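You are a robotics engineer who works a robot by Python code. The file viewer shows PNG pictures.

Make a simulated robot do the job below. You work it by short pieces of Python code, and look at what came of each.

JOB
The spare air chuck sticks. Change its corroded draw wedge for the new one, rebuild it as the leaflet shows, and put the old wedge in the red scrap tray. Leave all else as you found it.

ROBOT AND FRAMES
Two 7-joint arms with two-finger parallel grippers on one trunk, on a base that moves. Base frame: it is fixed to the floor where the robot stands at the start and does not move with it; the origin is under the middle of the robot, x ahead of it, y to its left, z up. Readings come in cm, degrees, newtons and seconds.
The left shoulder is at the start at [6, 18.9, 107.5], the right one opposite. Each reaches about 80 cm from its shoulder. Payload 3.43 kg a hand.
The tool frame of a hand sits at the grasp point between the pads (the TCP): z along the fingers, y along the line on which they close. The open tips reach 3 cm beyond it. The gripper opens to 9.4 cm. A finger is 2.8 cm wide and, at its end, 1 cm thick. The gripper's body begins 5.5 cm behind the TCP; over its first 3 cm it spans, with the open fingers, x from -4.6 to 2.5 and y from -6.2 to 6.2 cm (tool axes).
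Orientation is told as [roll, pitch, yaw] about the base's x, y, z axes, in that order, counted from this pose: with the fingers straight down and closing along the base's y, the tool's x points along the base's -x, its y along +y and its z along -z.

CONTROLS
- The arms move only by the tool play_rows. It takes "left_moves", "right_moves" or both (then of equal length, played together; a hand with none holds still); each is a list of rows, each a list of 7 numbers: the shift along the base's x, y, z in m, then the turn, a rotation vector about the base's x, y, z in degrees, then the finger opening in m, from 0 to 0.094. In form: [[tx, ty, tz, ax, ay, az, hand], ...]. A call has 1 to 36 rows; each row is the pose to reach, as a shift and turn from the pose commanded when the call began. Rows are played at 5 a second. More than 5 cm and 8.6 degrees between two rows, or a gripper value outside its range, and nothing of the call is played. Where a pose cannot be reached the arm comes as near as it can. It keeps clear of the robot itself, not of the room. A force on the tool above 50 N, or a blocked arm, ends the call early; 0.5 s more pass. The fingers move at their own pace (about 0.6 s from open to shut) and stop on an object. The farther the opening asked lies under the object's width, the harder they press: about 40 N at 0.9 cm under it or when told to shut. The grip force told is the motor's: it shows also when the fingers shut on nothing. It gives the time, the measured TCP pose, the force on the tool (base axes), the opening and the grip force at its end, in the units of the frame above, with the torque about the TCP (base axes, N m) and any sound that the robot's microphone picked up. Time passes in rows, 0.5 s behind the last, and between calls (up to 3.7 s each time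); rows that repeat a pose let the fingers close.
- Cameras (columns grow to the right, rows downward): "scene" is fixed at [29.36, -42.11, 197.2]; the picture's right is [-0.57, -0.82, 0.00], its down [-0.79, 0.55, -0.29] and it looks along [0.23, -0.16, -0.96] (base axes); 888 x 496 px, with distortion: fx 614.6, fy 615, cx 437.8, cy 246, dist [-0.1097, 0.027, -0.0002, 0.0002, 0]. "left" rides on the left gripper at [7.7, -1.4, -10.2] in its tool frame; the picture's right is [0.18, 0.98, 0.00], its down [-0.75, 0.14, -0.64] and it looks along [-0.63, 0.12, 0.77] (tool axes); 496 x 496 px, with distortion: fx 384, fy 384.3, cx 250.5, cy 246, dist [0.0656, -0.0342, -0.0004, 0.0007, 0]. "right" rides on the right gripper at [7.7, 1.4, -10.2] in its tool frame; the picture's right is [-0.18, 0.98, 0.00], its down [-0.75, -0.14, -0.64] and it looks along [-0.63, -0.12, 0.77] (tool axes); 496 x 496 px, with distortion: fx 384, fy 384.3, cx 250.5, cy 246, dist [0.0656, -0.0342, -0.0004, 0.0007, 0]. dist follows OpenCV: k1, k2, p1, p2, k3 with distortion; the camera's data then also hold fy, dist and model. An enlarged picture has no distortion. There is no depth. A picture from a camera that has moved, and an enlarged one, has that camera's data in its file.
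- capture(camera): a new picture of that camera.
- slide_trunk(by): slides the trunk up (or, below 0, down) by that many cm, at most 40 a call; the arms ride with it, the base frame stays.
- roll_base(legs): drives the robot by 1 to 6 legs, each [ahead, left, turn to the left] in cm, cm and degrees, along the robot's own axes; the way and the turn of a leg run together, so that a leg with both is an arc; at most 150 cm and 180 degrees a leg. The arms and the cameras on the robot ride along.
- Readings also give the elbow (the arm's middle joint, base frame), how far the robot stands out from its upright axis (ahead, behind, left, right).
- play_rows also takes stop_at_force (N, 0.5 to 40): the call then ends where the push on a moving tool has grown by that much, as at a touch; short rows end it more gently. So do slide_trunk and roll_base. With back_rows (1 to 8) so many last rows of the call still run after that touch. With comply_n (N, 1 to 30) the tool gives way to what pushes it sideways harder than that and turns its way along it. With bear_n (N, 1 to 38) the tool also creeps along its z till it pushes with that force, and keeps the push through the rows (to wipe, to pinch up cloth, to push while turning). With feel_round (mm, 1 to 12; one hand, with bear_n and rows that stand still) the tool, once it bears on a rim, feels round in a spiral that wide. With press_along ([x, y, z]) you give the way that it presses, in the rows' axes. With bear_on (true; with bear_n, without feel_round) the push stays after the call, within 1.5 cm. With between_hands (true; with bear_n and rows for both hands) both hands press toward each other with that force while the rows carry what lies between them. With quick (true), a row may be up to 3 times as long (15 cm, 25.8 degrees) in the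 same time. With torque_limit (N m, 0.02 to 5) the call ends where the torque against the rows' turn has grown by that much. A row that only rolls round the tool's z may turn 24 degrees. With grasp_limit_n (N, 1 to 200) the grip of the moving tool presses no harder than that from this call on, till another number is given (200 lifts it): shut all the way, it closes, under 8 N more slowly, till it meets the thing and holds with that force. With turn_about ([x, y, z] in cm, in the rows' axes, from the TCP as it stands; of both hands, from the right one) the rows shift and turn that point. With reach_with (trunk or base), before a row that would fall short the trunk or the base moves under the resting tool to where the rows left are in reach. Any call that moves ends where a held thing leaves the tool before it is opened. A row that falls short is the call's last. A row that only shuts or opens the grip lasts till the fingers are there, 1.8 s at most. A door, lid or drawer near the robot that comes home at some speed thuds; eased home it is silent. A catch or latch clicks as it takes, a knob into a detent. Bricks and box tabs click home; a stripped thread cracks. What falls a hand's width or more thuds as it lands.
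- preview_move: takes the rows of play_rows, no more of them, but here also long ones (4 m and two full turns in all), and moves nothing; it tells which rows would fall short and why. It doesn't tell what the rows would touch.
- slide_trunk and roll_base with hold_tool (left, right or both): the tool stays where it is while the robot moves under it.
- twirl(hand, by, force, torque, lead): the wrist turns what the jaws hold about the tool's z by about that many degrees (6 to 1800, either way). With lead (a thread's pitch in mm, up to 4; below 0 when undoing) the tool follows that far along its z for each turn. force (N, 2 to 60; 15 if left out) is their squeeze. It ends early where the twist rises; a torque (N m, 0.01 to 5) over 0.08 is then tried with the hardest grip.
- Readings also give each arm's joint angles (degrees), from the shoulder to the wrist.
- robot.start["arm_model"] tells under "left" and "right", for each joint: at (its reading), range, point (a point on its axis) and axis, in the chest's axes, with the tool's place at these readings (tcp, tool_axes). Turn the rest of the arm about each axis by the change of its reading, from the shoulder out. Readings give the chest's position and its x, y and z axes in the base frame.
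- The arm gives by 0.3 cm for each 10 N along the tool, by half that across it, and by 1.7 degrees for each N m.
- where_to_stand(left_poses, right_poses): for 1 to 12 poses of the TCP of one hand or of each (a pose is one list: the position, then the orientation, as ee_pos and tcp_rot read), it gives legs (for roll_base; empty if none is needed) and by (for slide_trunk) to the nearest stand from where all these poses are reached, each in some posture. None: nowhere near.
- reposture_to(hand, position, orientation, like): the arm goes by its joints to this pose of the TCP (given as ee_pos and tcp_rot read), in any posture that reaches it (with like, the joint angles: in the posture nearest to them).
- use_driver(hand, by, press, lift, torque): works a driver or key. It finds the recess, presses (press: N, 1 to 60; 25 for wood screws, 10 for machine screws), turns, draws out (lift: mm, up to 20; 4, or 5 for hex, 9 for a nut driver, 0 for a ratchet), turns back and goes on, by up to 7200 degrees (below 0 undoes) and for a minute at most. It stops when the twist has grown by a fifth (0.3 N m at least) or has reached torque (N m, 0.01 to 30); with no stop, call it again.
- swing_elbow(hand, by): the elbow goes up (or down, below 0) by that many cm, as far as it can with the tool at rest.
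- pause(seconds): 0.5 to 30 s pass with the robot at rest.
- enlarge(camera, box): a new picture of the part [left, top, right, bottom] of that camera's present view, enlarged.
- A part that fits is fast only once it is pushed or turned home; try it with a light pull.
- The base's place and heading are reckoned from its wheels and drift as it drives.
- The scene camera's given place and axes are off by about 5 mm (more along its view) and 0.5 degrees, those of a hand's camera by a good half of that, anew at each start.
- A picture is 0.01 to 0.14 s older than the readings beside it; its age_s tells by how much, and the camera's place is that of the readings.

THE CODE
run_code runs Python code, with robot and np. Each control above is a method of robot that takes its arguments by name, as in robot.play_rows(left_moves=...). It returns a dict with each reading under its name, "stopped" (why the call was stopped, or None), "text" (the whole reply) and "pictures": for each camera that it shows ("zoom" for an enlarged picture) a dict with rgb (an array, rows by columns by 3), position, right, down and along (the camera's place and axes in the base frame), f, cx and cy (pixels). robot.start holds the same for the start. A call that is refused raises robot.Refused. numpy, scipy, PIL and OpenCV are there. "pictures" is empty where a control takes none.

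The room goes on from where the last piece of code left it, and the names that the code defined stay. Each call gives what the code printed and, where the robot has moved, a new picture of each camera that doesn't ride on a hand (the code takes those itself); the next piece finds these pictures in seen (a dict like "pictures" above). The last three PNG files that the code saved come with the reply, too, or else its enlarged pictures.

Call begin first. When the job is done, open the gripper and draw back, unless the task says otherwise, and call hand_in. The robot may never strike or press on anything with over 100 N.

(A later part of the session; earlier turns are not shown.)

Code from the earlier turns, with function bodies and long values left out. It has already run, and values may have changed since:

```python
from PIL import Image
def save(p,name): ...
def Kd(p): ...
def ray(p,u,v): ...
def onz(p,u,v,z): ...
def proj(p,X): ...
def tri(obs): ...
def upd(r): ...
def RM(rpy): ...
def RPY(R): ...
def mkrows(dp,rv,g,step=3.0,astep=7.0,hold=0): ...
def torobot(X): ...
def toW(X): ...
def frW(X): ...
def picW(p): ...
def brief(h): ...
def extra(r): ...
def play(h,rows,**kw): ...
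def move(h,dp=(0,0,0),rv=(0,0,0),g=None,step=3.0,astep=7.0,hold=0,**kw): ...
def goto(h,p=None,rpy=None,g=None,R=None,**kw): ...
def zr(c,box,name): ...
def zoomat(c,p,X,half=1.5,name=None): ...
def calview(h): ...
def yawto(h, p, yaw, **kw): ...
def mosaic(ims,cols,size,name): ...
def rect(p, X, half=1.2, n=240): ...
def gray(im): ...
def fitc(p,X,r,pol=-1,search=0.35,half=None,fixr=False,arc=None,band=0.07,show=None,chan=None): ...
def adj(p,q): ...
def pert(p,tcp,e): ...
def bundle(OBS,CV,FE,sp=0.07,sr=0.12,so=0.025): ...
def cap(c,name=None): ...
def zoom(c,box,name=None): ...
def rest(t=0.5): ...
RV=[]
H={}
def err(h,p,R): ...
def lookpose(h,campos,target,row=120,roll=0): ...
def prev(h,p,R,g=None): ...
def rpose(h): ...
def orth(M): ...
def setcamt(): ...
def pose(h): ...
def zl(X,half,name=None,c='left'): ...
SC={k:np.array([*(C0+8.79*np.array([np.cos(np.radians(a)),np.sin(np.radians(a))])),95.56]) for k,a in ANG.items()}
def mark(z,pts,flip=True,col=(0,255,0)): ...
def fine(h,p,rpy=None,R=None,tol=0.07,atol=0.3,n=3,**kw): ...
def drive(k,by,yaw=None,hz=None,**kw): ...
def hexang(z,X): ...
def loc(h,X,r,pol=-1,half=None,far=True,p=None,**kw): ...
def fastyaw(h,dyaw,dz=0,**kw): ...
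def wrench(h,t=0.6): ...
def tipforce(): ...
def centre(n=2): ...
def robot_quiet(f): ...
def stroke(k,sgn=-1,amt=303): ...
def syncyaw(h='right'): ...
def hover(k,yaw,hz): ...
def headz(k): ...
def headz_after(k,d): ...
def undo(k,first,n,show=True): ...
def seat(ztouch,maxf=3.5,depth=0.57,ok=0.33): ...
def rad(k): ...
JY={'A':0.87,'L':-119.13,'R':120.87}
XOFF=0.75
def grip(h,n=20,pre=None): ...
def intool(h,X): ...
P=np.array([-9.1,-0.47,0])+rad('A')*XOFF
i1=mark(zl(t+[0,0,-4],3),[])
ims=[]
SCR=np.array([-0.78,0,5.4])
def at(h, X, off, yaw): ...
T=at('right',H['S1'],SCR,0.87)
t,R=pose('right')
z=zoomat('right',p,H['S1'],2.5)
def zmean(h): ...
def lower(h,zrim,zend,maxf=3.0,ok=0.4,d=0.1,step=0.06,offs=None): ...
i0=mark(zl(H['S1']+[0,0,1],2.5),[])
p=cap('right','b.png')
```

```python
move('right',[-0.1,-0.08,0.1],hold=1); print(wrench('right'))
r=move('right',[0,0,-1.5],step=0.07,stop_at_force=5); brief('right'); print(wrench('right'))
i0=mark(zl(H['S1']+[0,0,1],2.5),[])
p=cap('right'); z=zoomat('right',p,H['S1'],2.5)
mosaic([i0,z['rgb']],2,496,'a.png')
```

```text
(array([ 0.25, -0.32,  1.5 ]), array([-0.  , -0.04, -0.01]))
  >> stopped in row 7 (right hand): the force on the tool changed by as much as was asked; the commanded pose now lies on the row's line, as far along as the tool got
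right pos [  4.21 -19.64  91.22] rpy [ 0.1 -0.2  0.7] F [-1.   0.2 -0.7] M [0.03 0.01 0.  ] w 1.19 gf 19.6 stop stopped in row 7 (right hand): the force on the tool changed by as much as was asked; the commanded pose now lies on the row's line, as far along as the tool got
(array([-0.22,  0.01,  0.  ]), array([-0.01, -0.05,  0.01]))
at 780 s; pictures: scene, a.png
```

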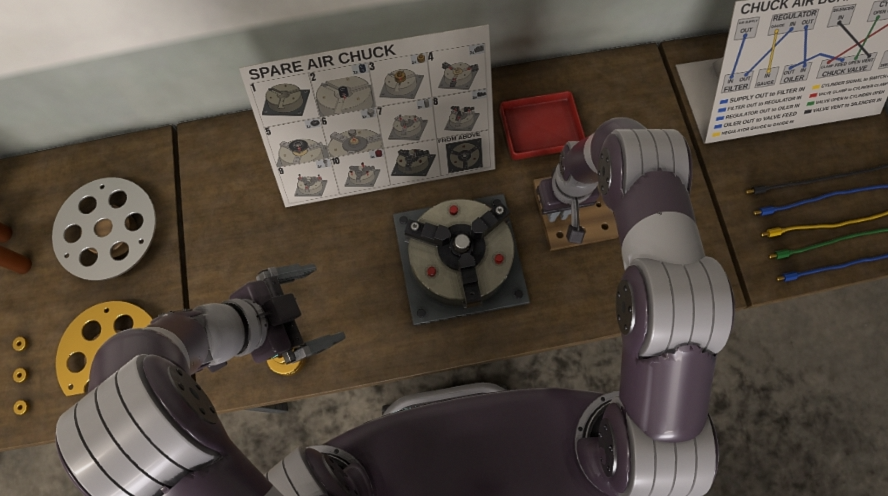

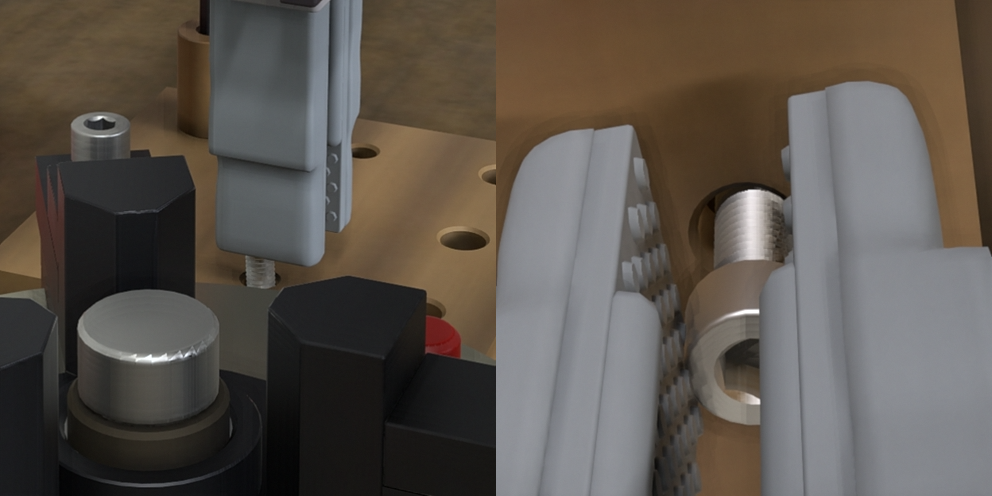

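```python
move('right',g=0.016,hold=2); move('right',g=0.028,hold=2); move('right',[0,0,2.5],step=0.5)
p=cap('right'); z=zoomat('right',p,H['S1']+[0,0,1.5],2.5); ims=[z['rgb']]
def pickscrew(k):
    syncyaw(); t,R=rpose('right')
    move('right',[0,0,104-t[2]])
    P=SC[k]+rad(k)*XOFF
    yawto('right',[*P[:2],104],JY[k],g=0.028)
    goto('right',[*P[:2],100.5],[0,0,JY[k]],hold=1)
    c,im=loc('right',[*SC[k][:2],96.19],0.635); print(k,c-SC[k])
    assert np.abs((c-SC[k])[:2]).max()<0.3
    P=c+rad(k)*XOFF
    r=goto('right',[*P[:2],98.35],[0,0,JY[k]],step=0.3,stop_at_force=4); assert not r['stopped']
    fine('right',[*P[:2],98.35],[0,0,JY[k]],stop_at_force=4)
    grip('right',20); off=intool('right',c); print('off',off)
    r=move('right',[0,0,3.0],step=0.15,stop_at_force=6); brief('right')
    t,R=pose('right'); p=cap('right'); z=zoomat('right',p,t+R@[-0.75,0,3.5],2.5)
    return [im,mark(zl(t+[0,0,-4],3),[]),mark(z,[t+R@[off[0],0,2.16],t+R@[off[0],0,5.4]],flip=False)],off
a,off=pickscrew('L'); ims+=a
mosaic(ims,4,380,'a.png')
```

```text
L [0.09 0.06 0.63]
right pos [ 4.57  7.83 98.38] rpy [  -0.3    0.1 -119. ] F [-0.4 -0.5 -0.6] M [-0.01  0.01  0.01] w 1.2 gf 16.9 stop None
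off [-0.64 -0.11  2.18]
right pos [  4.52   7.81 101.23] rpy [   0.1    0.2 -119. ] F [-1.7 -0.1  1. ] M [ 0.01 -0.02 -0.03] w 1.2 gf 17.2 stop None
at 800 s; pictures: scene, a.png
```

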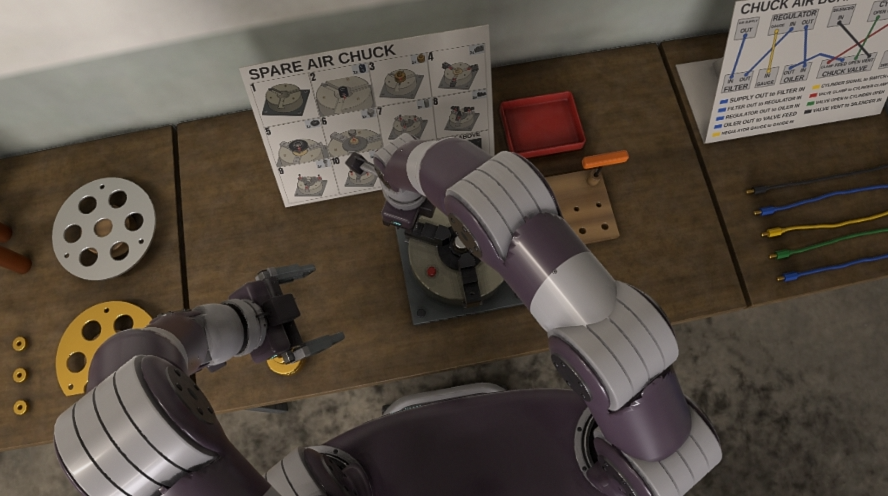

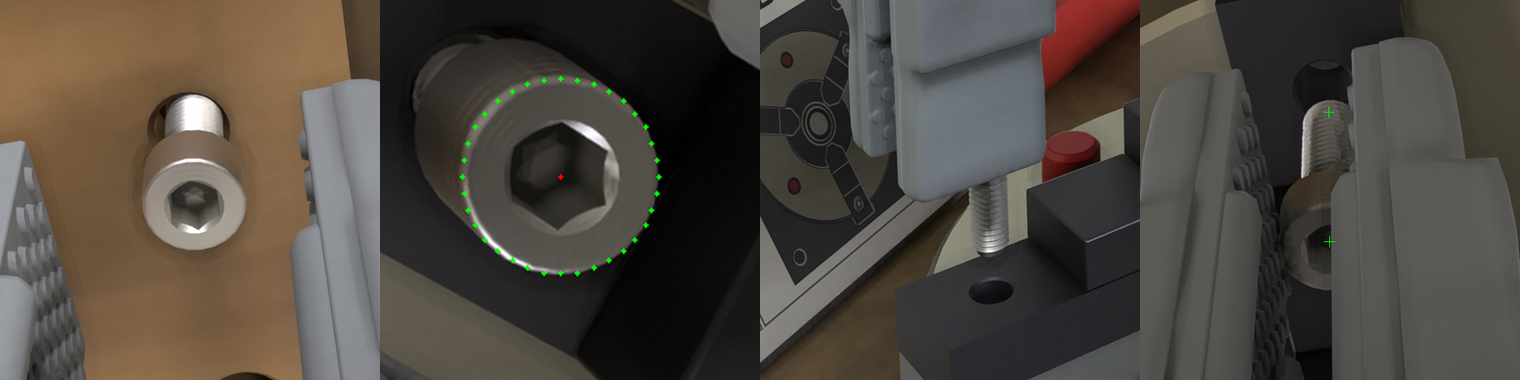

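```python
def parkscrew(n,x=-0.78):
    off=np.array([x,0,5.4]); syncyaw(); move('right',[0,0,104.5-rpose('right')[0][2]])
    T=at('right',H[n],off,0.87)
    yawto('right',[*T[:2],104.5],0.87); goto('right',T+[0,0,3.5],[0,0,0.87])
    r=goto('right',T+[0,0,0.6],[0,0,0.87],step=0.3,stop_at_force=3); assert not r['stopped']
    fine('right',T+[0,0,0.5],[0,0,0.87]); brief('right')
    p=cap('right'); t,R=pose('right'); z=zoomat('right',p,H[n],2.5); ims=[mark(z,[H[n],t+R@off],flip=False)]
    ok=lower('right',92.12,90.9,maxf=4); brief('right')
    z=zmean('right')
    if ok and z<91.45:
        move('right',g=0.016,hold=2); move('right',g=0.028,hold=2); move('right',[0,0,2.5],step=0.5)
    else: ok=False
    p=cap('right'); z=zoomat('right',p,H[n]+[0,0,1.5],2.5); ims.append(z['rgb'])
    return ok,ims
ok,ims=parkscrew('S2')
if ok:
    a,off=pickscrew('R'); ims+=a
mosaic(ims,3,400,'a.png')
```

```text
right pos [  4.26 -24.24  92.87] rpy [-0.1  0.2  1.1] F [-0.2 -0.8 -0.3] M [ 0.02 -0.02  0.  ] w 1.2 gf 17.1 stop None
in at try 0 z 91.24 stopped
right pos [  4.16 -24.2   91.22] rpy [-0.2  0.   1.1] F [ 0.7 -0.5  0.2] M [ 0.   -0.01  0.  ] w 1.16 gf 17.6 stop stopped in row 5 (right hand): the force on the tool changed by as much as was asked; the commanded pose now lies on the row's line, as far along as the tool got
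R [0.01 0.05 0.63]
right pos [ 4.56 -8.66 98.38] rpy [  0.1  -0.2 121. ] F [-0.2 -0.3  0.1] M [ 0.01 -0.02  0.01] w 1.22 gf 14.9 stop None
off [-0.76 -0.18  2.19]
right pos [  4.67  -8.55 101.21] rpy [  0.3  -0.3 120.8] F [-0.1 -0.   0. ] M [ 0.02  0.02 -0.01] w 1.21 gf 19.5 stop None
at 838 s; pictures: scene, a.png
```

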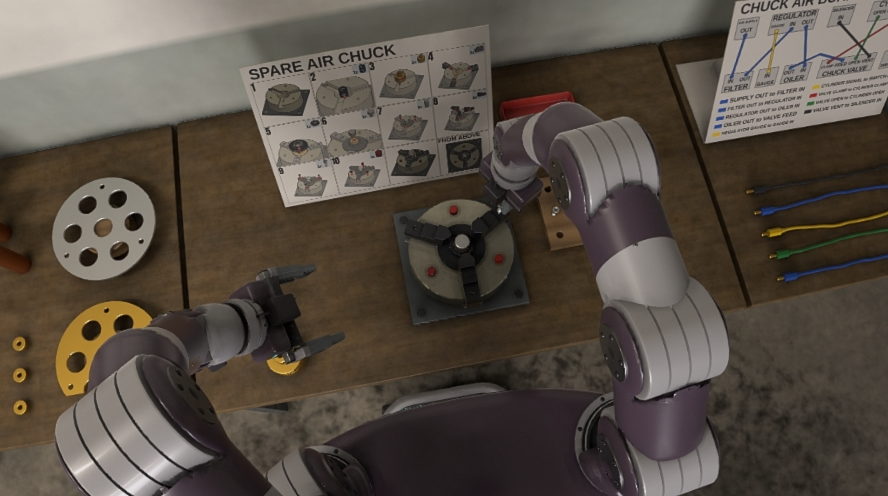

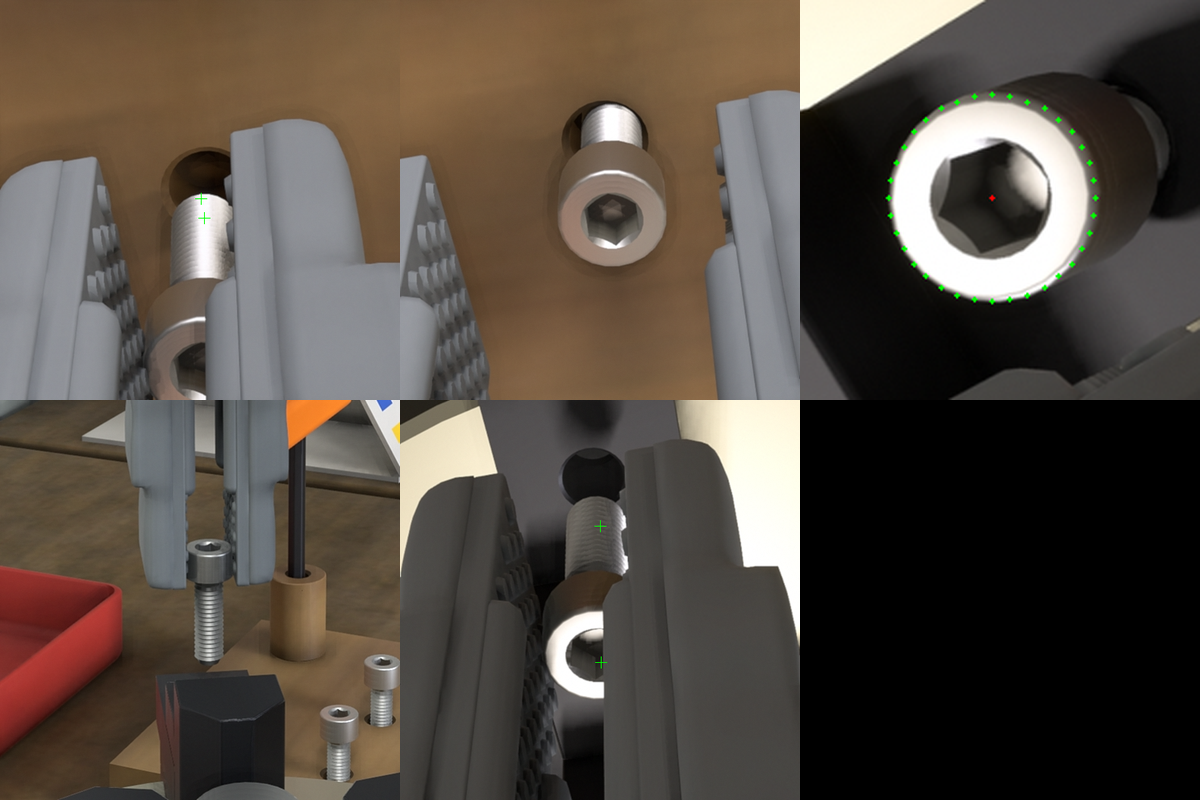

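```python
ok,ims=parkscrew('S3',x=-0.73)
if ok:
    move('right',[0,0,104-rpose('right')[0][2]])
    goto('right',[-7.5,-0.5,104],[0,0,0.87],g=0.06); rest(); brief('right')
    p=cap('right','b.png'); JA0=zoomat('right',p,[-6.5,-0.5,95.5],5.5)
    ims.append(JA0['rgb']); JL0=zl([-6.5,-0.5,94.5],6); ims.append(mark(JL0,[]))
mosaic(ims,2,496,'a.png')
```

```text
right pos [  4.41 -28.89  92.66] rpy [0.1 0.1 0.9] F [ 0.2  0.2 -0.5] M [-0.04 -0.02  0.01] w 1.21 gf 19.4 stop None
in at try 0 z 91.13 free
right pos [  4.62 -29.01  91.13] rpy [0.1 0.1 0.8] F [-1.1  0.5  2.6] M [ 0.02  0.05 -0.01] w 1.21 gf 19.6 stop None
right pos [ -7.45  -0.57 104.24] rpy [-0.   0.2  0.8] F [ 0.2 -0.7 -1. ] M [ 0.02 -0.02  0.  ] w 6.01 gf 0.0 stop None
at 862 s; pictures: scene, b.png, a.png
```

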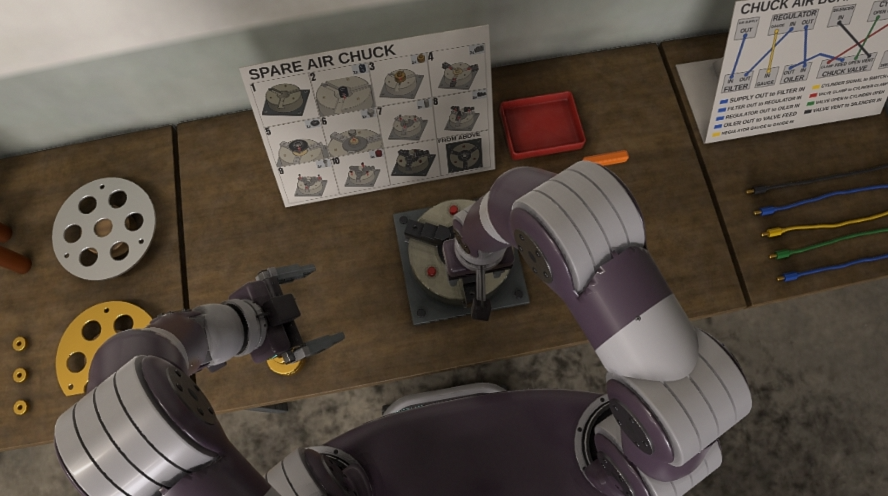

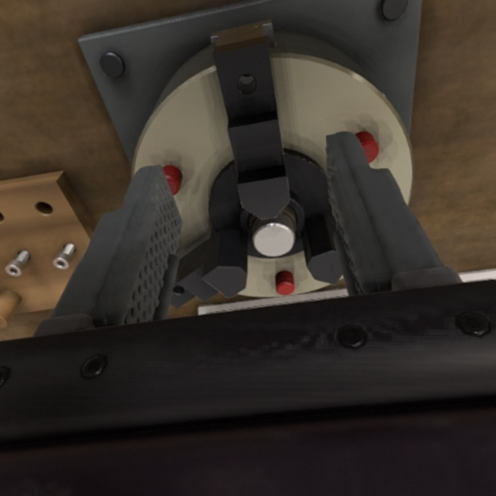

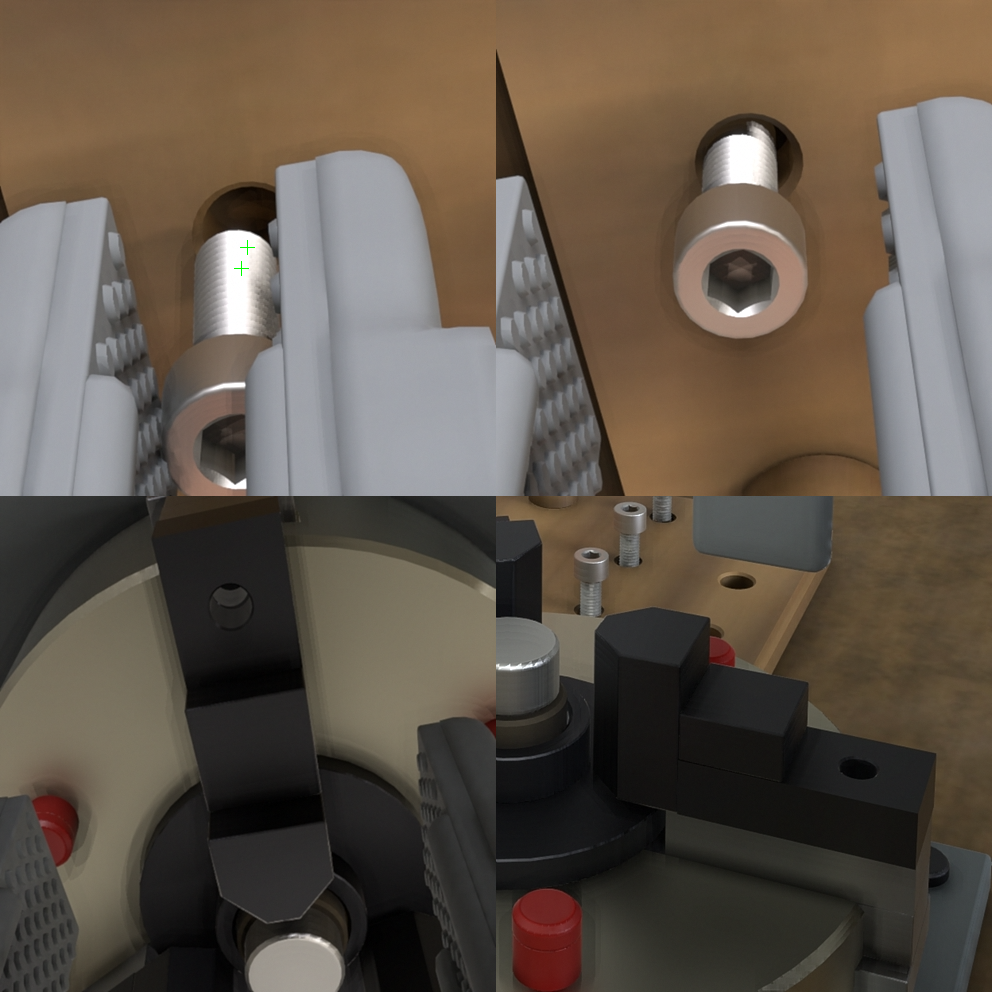

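```python
def onv(p,u,v,vv):
    o,w=ray(p,u,v); return o+w*(vv-o[1])/w[1]
fl=lambda x,y:(495-(x-496),495-(y-496))
print([onz(JA0,u,v-496,94.76) for u,v in[(155,537),(285,512),(231,607)]])
print([onz(JA0,u,v-496,97.15) for u,v in[(210,838),(327,824),(218,891),(334,877),(265,921),(298,917)]])
# correct the left camera's aim with the hole
Xh=np.array([-9.0,-0.5,94.76]); e=np.array(fl(858,769))-proj(JL0,Xh); print(e)
for n,(x,y) in dict(outtop=(922,812),outbot=(916,868),s1b=(783,781),s1t=(786,735),s2b=(682,713),s2t=(682,668),inb=(618,797),int_=(620,657),mit=(667,812),mib=(667,857),body=(853,905)).items():
    uv=np.array(fl(x,y))-e; print(n,onv(JL0,*uv,0.72))
```

```text
[array([-10.71,  -1.66,  94.76]), array([-10.72,   0.96,  94.76]), array([-9.13, -0.4 , 94.76])]
[array([-5.15, -1.55, 97.15]), array([-5.07,  1.  , 97.15]), array([-3.77, -1.63, 97.15]), array([-3.7 ,  1.  , 97.15]), array([-2.76, -0.71, 97.15]), array([-2.74,  0.07, 97.15])]
[-10.45  -9.29]
outtop [-10.72   0.72  94.81]
outbot [-10.64   0.72  93.4 ]
s1b [-7.52  0.72 94.8 ]
s1t [-7.56  0.72 95.97]
s2b [-5.05  0.72 95.95]
s2t [-5.03  0.72 97.1 ]
inb [-3.47  0.72 93.39]
int_ [-3.49  0.72 97.05]
mit [-4.72  0.72 93.3 ]
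mib [-4.74  0.72 92.12]
body [-9.25  0.72 92.09]
at 862 s; pictures: none, as the robot has not moved
```

```python
C0=np.array([-0.22,-0.36])
def jp(k,r,z,t=0): 
    e=rad(k); return np.r_[C0,0]+e*r+np.array([-e[1],e[0],0])*t+[0,0,z]
TJ={}
def pickjaw(k):
    syncyaw(); t,R=rpose('right'); move('right',[0,0,104-t[2]])
    P=jp(k,6.2,96.65)
    yawto('right',[*P[:2],104],JY[k],g=0.042)
    fine('right',P+[0,0,4.2],[0,0,JY[k]])
    r=goto('right',P,[0,0,JY[k]],step=0.4,stop_at_force=4); assert not r['stopped']
    fine('right',P,[0,0,JY[k]],stop_at_force=4); brief('right')
    grip('right',30,pre=0.032); print(wrench('right'))
    t,R=pose('right'); p=cap('right'); z=zoomat('right',p,jp(k,8.8,94.76),2.2); TJ[k]=dict(t=t,R=R,z=z)
    r=move('right',[0,0,2.0],step=0.08,stop_at_force=10); brief('right')
    return [z['rgb'],mark(zl(jp(k,6.5,94.5),5),[])]
ims=pickjaw('A'); mosaic(ims,2,496,'a.png')
```

```text
right pos [-6.42 -0.49 96.63] rpy [ 0.3 -0.2  0.8] F [-0.5  0.4  0. ] M [ 0.    0.02 -0.02] w 4.24 gf 0.0 stop None
right pos [-6.5  -0.38 96.48] rpy [0.2 0.1 0.8] F [-0.6  0.1  0.1] M [ 0.02 -0.01 -0.02] w 2.61 gf 23.2 stop None
(array([ 0.46,  1.19, -0.1 ]), array([-0.  , -0.02, -0.01]))
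right pos [-6.32 -0.44 98.45] rpy [0.1 0.1 0.8] F [-1.  -0.8 -2.9] M [-0.01  0.03 -0.02] w 2.61 gf 23.1 stop None
at 879 s; pictures: scene, a.png
```

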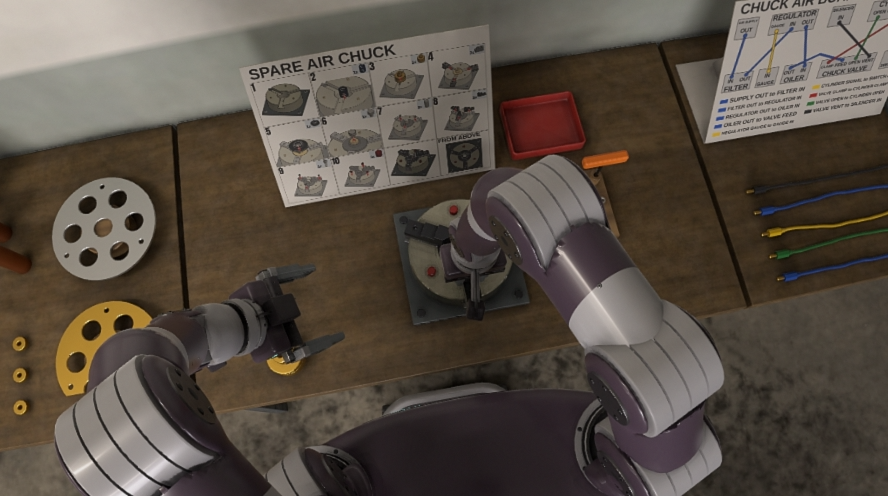

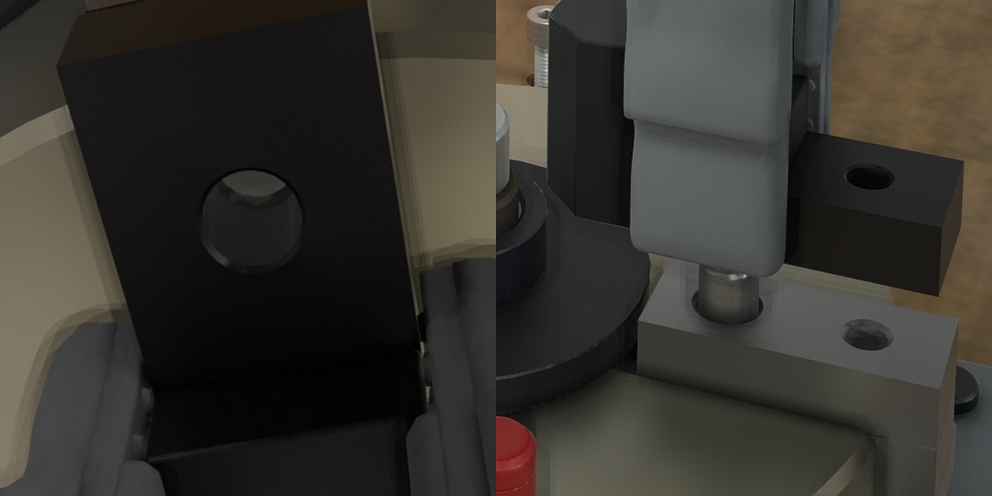

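```python
PARK={'A':[-10.5,-19.5],'L':[-10.5,-26.5],'R':[-10.5,-33.5]}
def parkjaw(k):
    syncyaw(); move('right',[0,0,103.5-rpose('right')[0][2]],step=2)
    yawto('right',[*PARK[k],103.5],0.87,step=2.5,astep=6)
    goto('right',[*PARK[k],88.6],[0,0,0.87],step=2); fine('right',[*PARK[k],88.3],[0,0,0.87])
    r=move('right',[0,0,-3],step=0.09,stop_at_force=4.5); print(wrench('right')); brief('right')
    assert r['stopped']
    TJ[k]['park']=pose('right')
    move('right',g=0.032,hold=2); move('right',g=0.042,hold=2); move('right',[0,0,5],step=1)
    p=cap('right'); z=zoomat('right',p,[*PARK[k],85.5],5)
    return [z['rgb']]
ims=parkjaw('A'); ims+=pickjaw('L'); mosaic(ims,3,450,'a.png')
```

```text
>> stopped in row 5 (right hand): the force on the tool changed by as much as was asked; the commanded pose now lies on the row's line, as far along as the tool got
(array([ 0.13, -0.05, -4.6 ]), array([-0.02,  0.05,  0.01]))
right pos [-10.49 -19.35  88.12] rpy [0.2 0.1 0.7] F [ 0.1 -0.1 -4.6] M [-0.02  0.05  0.01] w 2.61 gf 23.8 stop None
right pos [ 2.78  5.01 96.65] rpy [   0.    -0.3 -119.2] F [-0.2 -0.8 -0.2] M [-0.04  0.05  0.  ] w 4.2 gf 0.1 stop None
right pos [ 2.85  5.08 96.88] rpy [  -0.2    0.1 -119.1] F [ 0.5 -0.3  0. ] M [-0.03 -0.03  0.01] w 2.59 gf 28.9 stop None
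(array([0.28, 0.35, 0.2 ]), array([ 0.  , -0.03,  0.03]))
right pos [ 2.66  5.08 98.73] rpy [  -0.2   -0.  -119.1] F [-0.9 -0.9 -3.1] M [ 0.04 -0.05  0.  ] w 2.59 gf 29.1 stop None
at 912 s; pictures: scene, a.png
```

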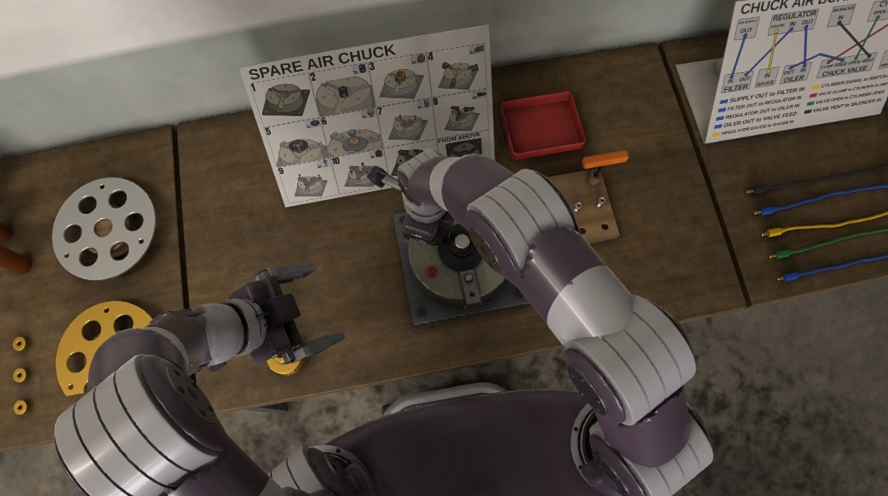

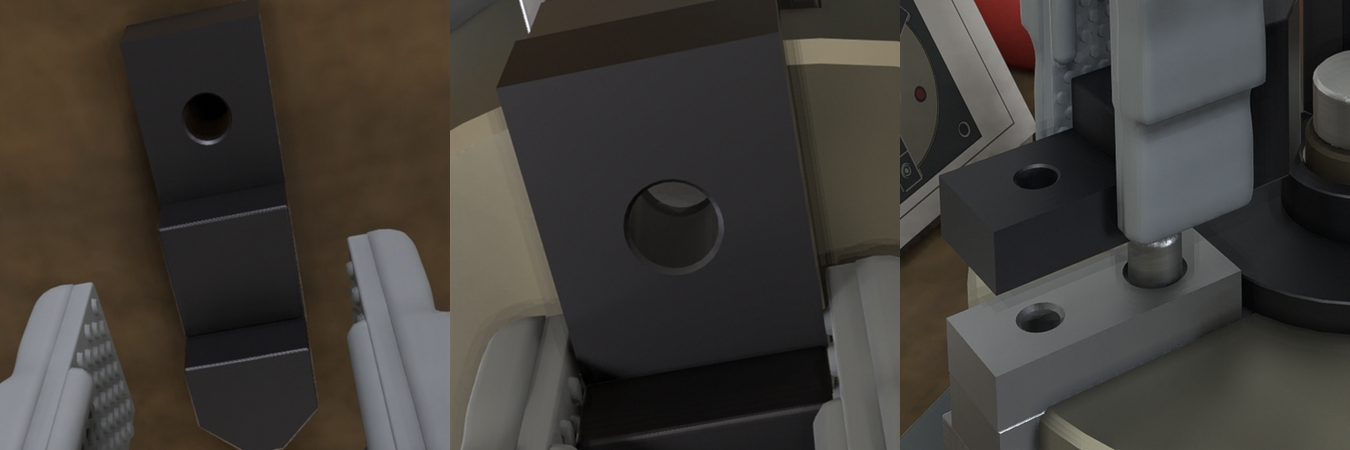

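```python
def onvert(p,u,v,xy):
    o,w=ray(p,u,v); t=(np.array(xy)-o[:2])@w[:2]/(w[:2]@w[:2]); return o+w*t
print(onvert(RV[1][2],1438-992,551-496,[-1.75,-17.6]))
print(TJ['A']['t'],TJ['A']['park'][0])
syncyaw(); move('right',[0,0,103.5-rpose('right')[0][2]],step=2)
k='L'
yawto('right',[*PARK[k],103.5],0.87,step=2.5,astep=6)
goto('right',[*PARK[k],89.5],[0,0,0.87],step=2); fine('right',[*PARK[k],89],[0,0,0.87]); print(wrench('right',1.0)); brief('right')
p=cap('right','a.png')
```

```text
[ -1.76 -17.58  84.96]
[-6.5  -0.38 96.48] [-10.49 -19.35  88.12]
(array([ 0.41,  0.07, -3.8 ]), array([-0.01, -0.01,  0.02]))
right pos [-10.6  -26.54  88.97] rpy [-0.3  0.   0.9] F [ 0.4  0.1 -3.8] M [-0.01 -0.01  0.02] w 2.59 gf 29.4 stop None
at 923 s; pictures: scene, a.png
```

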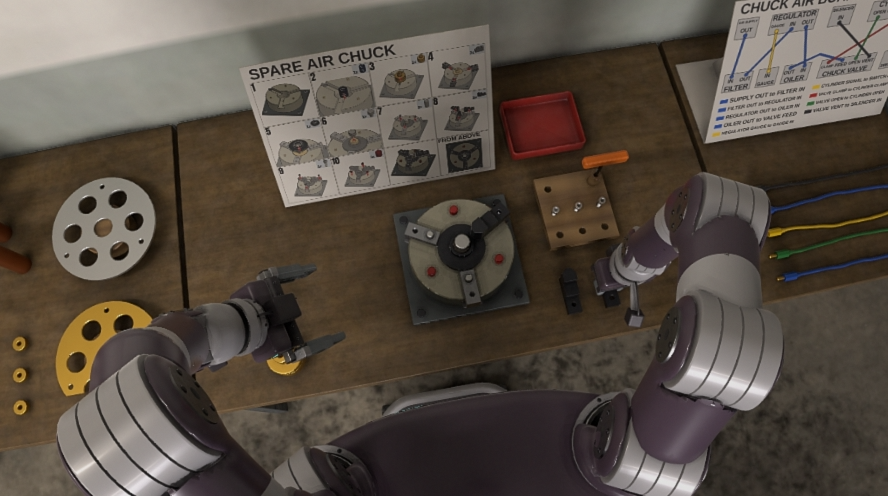

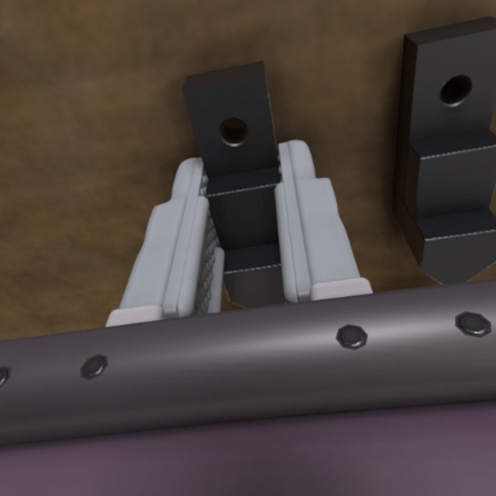

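```python
ZT=84.96
def setdown(k):
    r=move('right',[0,0,-1.5],step=0.06,stop_at_force=4.5); brief('right')
    assert r['stopped']
    TJ[k]['park']=pose('right')
    move('right',g=0.032,hold=2); move('right',g=0.042,hold=2); move('right',[0,0,5],step=1)
    p=cap('right'); z=zoomat('right',p,[*PARK[k],86.5],5)
    return [z['rgb']]
def parkjaw(k):
    syncyaw(); move('right',[0,0,103.5-rpose('right')[0][2]],step=2)
    yawto('right',[*PARK[k],103.5],0.87,step=2.5,astep=6)
    goto('right',[*PARK[k],89.5],[0,0,0.87],step=2); fine('right',[*PARK[k],88.9],[0,0,0.87])
    return setdown(k)
ims=setdown('L'); ims+=pickjaw('R'); ims+=parkjaw('R')
move('right',[0,0,104-rpose('right')[0][2]])
goto('right',[-5,-0.4,104],[0,0,0.87],g=0.07); rest(); brief('right')
p=cap('right','b.png'); PC0=zoomat('right',p,[*C0,94],5.5); PL0=zl([*C0,94],5.5)
ims+=[PC0['rgb'],mark(PL0,[])]
mosaic(ims,3,496,'a.png')
```

```text
>> stopped in row 13 (right hand): the force on the tool changed by as much as was asked; the commanded pose now lies on the row's line, as far along as the tool got
right pos [-10.77 -26.48  88.45] rpy [-0.3  0.   0.9] F [-0.5  0.4 -3.9] M [ 0.01  0.02 -0.02] w 2.59 gf 29.1 stop stopped in row 13 (right hand): the force on the tool changed by as much as was asked; the commanded pose now lies on the row's line, as far along as the tool got
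right pos [ 2.95 -5.57 96.73] rpy [ -0.5   0.  120.8] F [ 0.9 -0.6  1.2] M [ 0.02 -0.01 -0.03] w 4.19 gf 0.1 stop None
right pos [ 2.84 -5.63 96.66] rpy [ -0.2   0.  120.8] F [ 1.   0.  -0.5] M [ 0.02 -0.04  0.  ] w 2.67 gf 23.0 stop None
(array([-0.55, -0.24,  0.2 ]), array([-0.01, -0.03,  0.01]))
right pos [ 2.88 -5.87 98.48] rpy [ -0.2  -0.1 120.8] F [-0.3 -0.9 -2.7] M [-0.03 -0.03  0.  ] w 2.69 gf 22.7 stop None
  >> stopped in row 14 (right hand): the force on the tool changed by as much as was asked; the commanded pose now lies on the row's line, as far along as the tool got
right pos [-10.45 -33.65  88.33] rpy [-0.4 -0.1  0.5] F [-0.7  0.  -3.1] M [ 0.03  0.   -0.03] w 2.7 gf 23.4 stop stopped in row 14 (right hand): the force on the tool changed by as much as was asked; the commanded pose now lies on the row's line, as far along as the tool got
right pos [ -4.92  -0.71 103.9 ] rpy [-0.2  0.1  1. ] F [ 0.2 -0.7 -0.2] M [ 0.01 -0.03 -0.04] w 6.95 gf 0.0 stop None
at 974 s; pictures: scene, b.png, a.png
```

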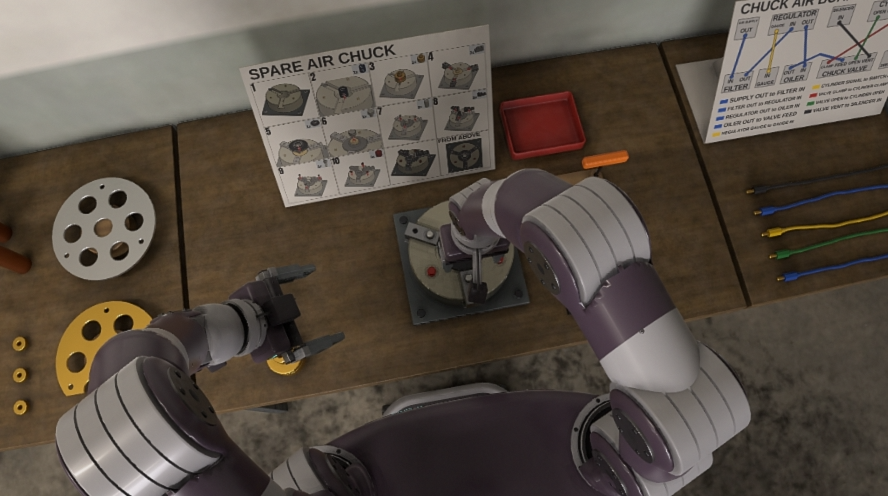

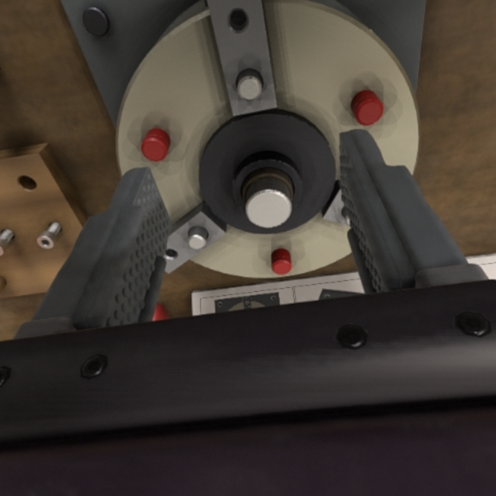

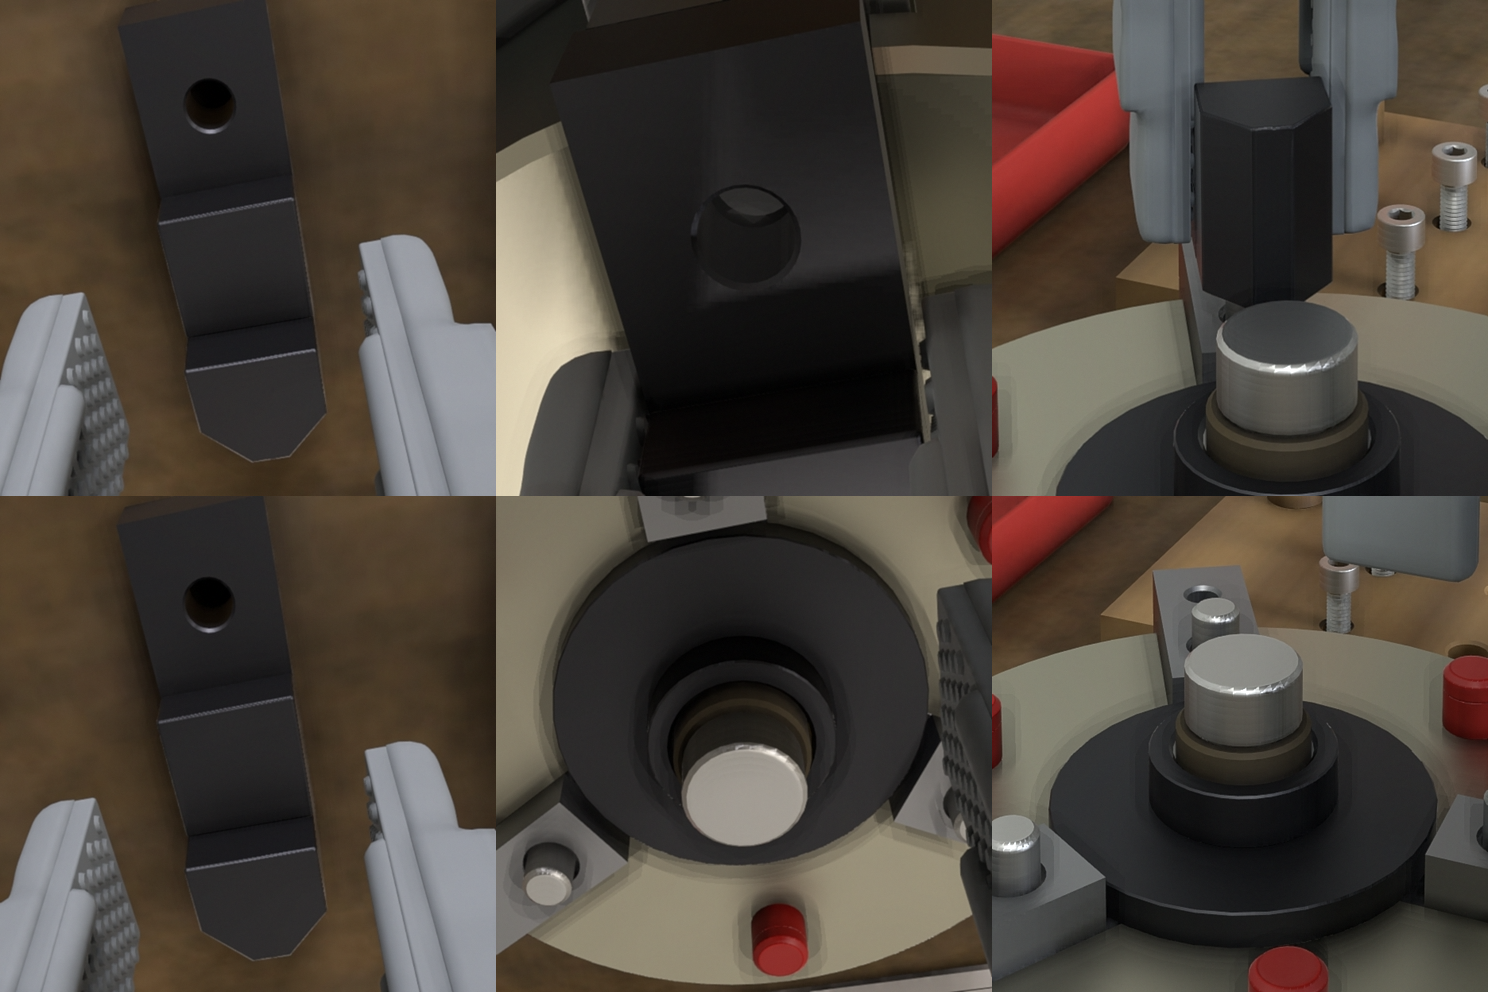

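```python
c,im0=loc('right',[*C0,96.21],1.27,p=p); print(c)
fl3=lambda x,y:(495-(x-992),495-(y-496))
e=np.array(fl3(1243,664))-proj(PL0,[*C0,96.21]);print(e)
o=PL0['position']; d=(o[:2]-C0)/np.linalg.norm(o[:2]-C0)
for n,(x,y),r_ in [('headbot',(1243,745),1.3),('stemtop',(1243,757),1.5),('hubtop',(1243,797),2.1),('hubbot',(1243,846),2.1),('disctop',(1243,912),4.3),('discbot',(1243,947),4.3)]:
    print(n,onvert(PL0,*(np.array(fl3(x,y))-e),C0+d*r_))
P=np.r_[c[:2],98.05]
goto('right',P+[0,0,3],[0,0,0.87],g=0.042); fine('right',P+[0,0,2],[0,0,0.87])
c,im0=loc('right',[*C0,96.21],1.27); print(c); P=np.r_[c[:2],98.05]
r=goto('right',P,[0,0,0.87],step=0.3,stop_at_force=4); fine('right',P,[0,0,0.87],stop_at_force=4)
grip('right',30,pre=0.032); print(wrench('right')); PG=pose('right')
r=move('right',[0,0,1.0],step=0.05,stop_at_force=8); brief('right')
zl([*C0,95],3.5,'a.png')
```

```text
[-0.33 -0.42 96.21]
[ -5.56 -11.01]
headbot [-0.74  0.83 95.03]
stemtop [-0.83  1.01 94.87]
hubtop [-1.07  1.56 94.31]
hubbot [-1.07  1.56 93.18]
disctop [-1.95  3.58 93.13]
discbot [-1.95  3.58 92.36]
[-0.29 -0.29 96.21]
right pos [-0.32 -0.14 98.08] rpy [-0.4 -0.2  0.9] F [ 0.4 -2.9 -0.2] M [-0.02  0.01 -0.04] w 2.48 gf 27.2 stop None
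(array([-0.53, -2.75, -0.7 ]), array([-0.07, -0.02,  0.02]))
right pos [-0.38 -0.19 99.05] rpy [-0.4 -0.1  1. ] F [-0.1 -0.8 -1.2] M [-0.08  0.02 -0.01] w 2.48 gf 27.2 stop None
at 987 s; pictures: scene, a.png
```

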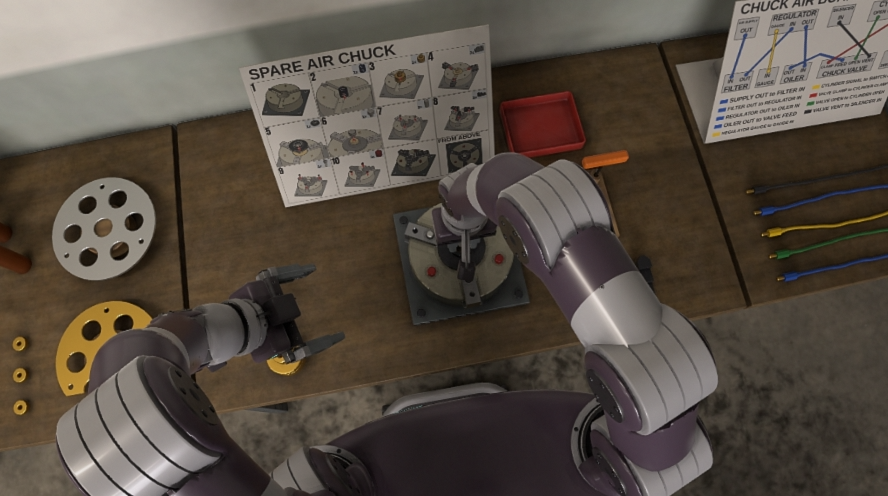

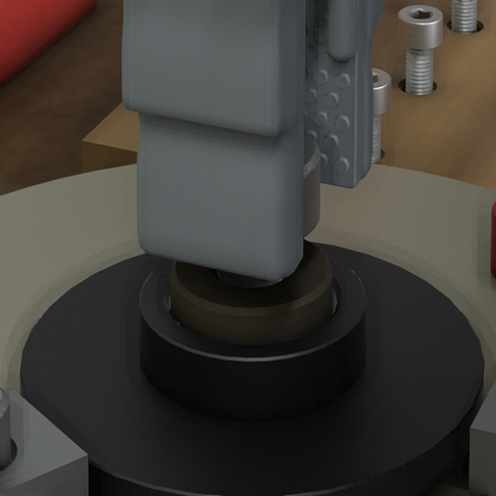

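```python
move('right',[0,-0.1,0],hold=1)
r=move('right',[0,0,2.5],step=0.1,stop_at_force=8); brief('right')
t,R=pose('right'); z=zl(t+[0,0,-4],3.5); p=cap('right'); z2=zoomat('right',p,t+[0,0,-3.5],3)
mosaic([mark(z,[t+R@[0,0,3],t+R@[0,0,4],t+R@[0,0,5],[*C0,95.0]]),mark(z2,[t+R@[0,0,1.85]],flip=False)],2,496,'a.png')
c,im=loc('right',t+R@[0,0,1.85],1.27,p=p,far=False); print(intool('right',c))
```

```text
right pos [ -0.55  -0.28 101.64] rpy [-0.4 -0.2  1. ] F [-0.9 -0.6 -1.6] M [-0.01  0.01  0.01] w 2.48 gf 27.3 stop None
[-0.08  0.01  1.85]
at 993 s; pictures: scene, a.png
```

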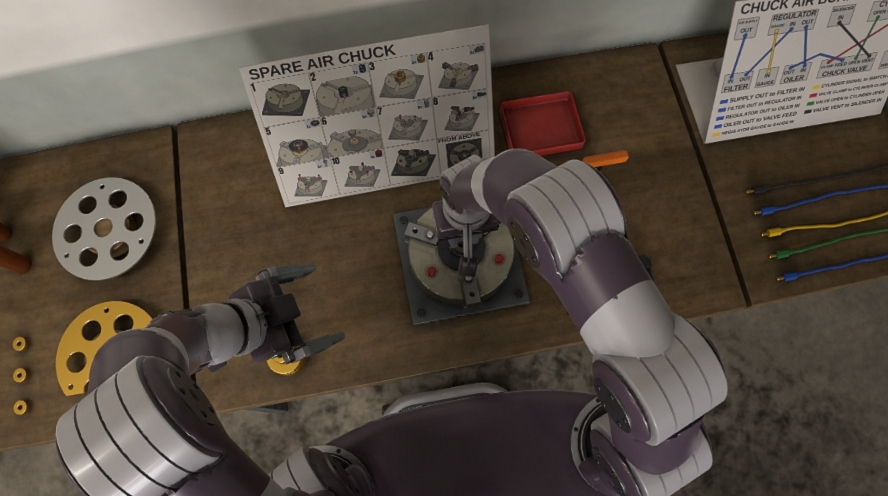

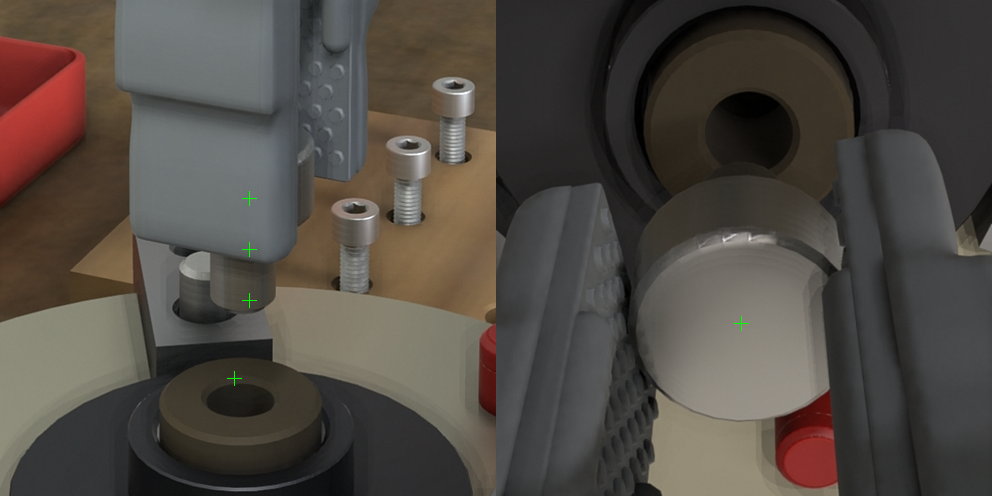

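```python
def rackfix(h,names):
    """how far the seen holes lie from their known places = error of the pose"""
    p=cap(h); ds=[]
    for n in names:
        r0={'P':0.75,'S':0.56}[n[0]]
        c,im=loc(h,H[n],r0-0.11,pol=1,far=False,p=p,search=0.25)
        if c is not None:
            d=(H[n]-p['position'])[:2]; d/=np.linalg.norm(d)
            ds.append((c-H[n])[:2]+d*0.045)
    return np.array(ds)
off=np.array([-0.08,0,4.65]); syncyaw(); move('right',[0,0,104.5-rpose('right')[0][2]])
T=at('right',H['PL'],off,90.87)
yawto('right',[*T[:2],104.5],90.87); goto('right',T+[0,0,4.5],[0,0,90.87],stop_at_force=5)
r=goto('right',T+[0,0,0.6],[0,0,90.87],step=0.3,stop_at_force=3); assert not r['stopped']
fine('right',T+[0,0,0.5],[0,0,90.87]); brief('right')
p=cap('right','b.png'); t,R=pose('right'); z=zoomat('right',p,H['PL'],2.5); ims=[mark(z,[H['PL'],t+R@off],flip=False),mark(zl(H['PL']+[0,0,1],2.5),[])]
ok=lower('right',T[2],89.8,maxf=4); brief('right')
ims.append(mark(zl(H['PL']+[0,0,1],2.5),[]))
mosaic(ims,3,450,'a.png')
```

```text
right pos [ 10.  -19.8  91.8] rpy [ 0.3  0.1 90.9] F [-0.  -0.4  0.4] M [0.01 0.01 0.02] w 2.48 gf 27.0 stop None
in at try 0 z 90.82 stopped
right pos [  9.97 -19.83  90.85] rpy [ 0.1  0.2 91. ] F [ 0.3 -1.4  0.7] M [ 0.01 -0.01  0.  ] w 2.48 gf 27.4 stop stopped in row 18 (right hand): the force on the tool changed by as much as was asked; the commanded pose now lies on the row's line, as far along as the tool got
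at 1010 s; pictures: scene, b.png, a.png
```

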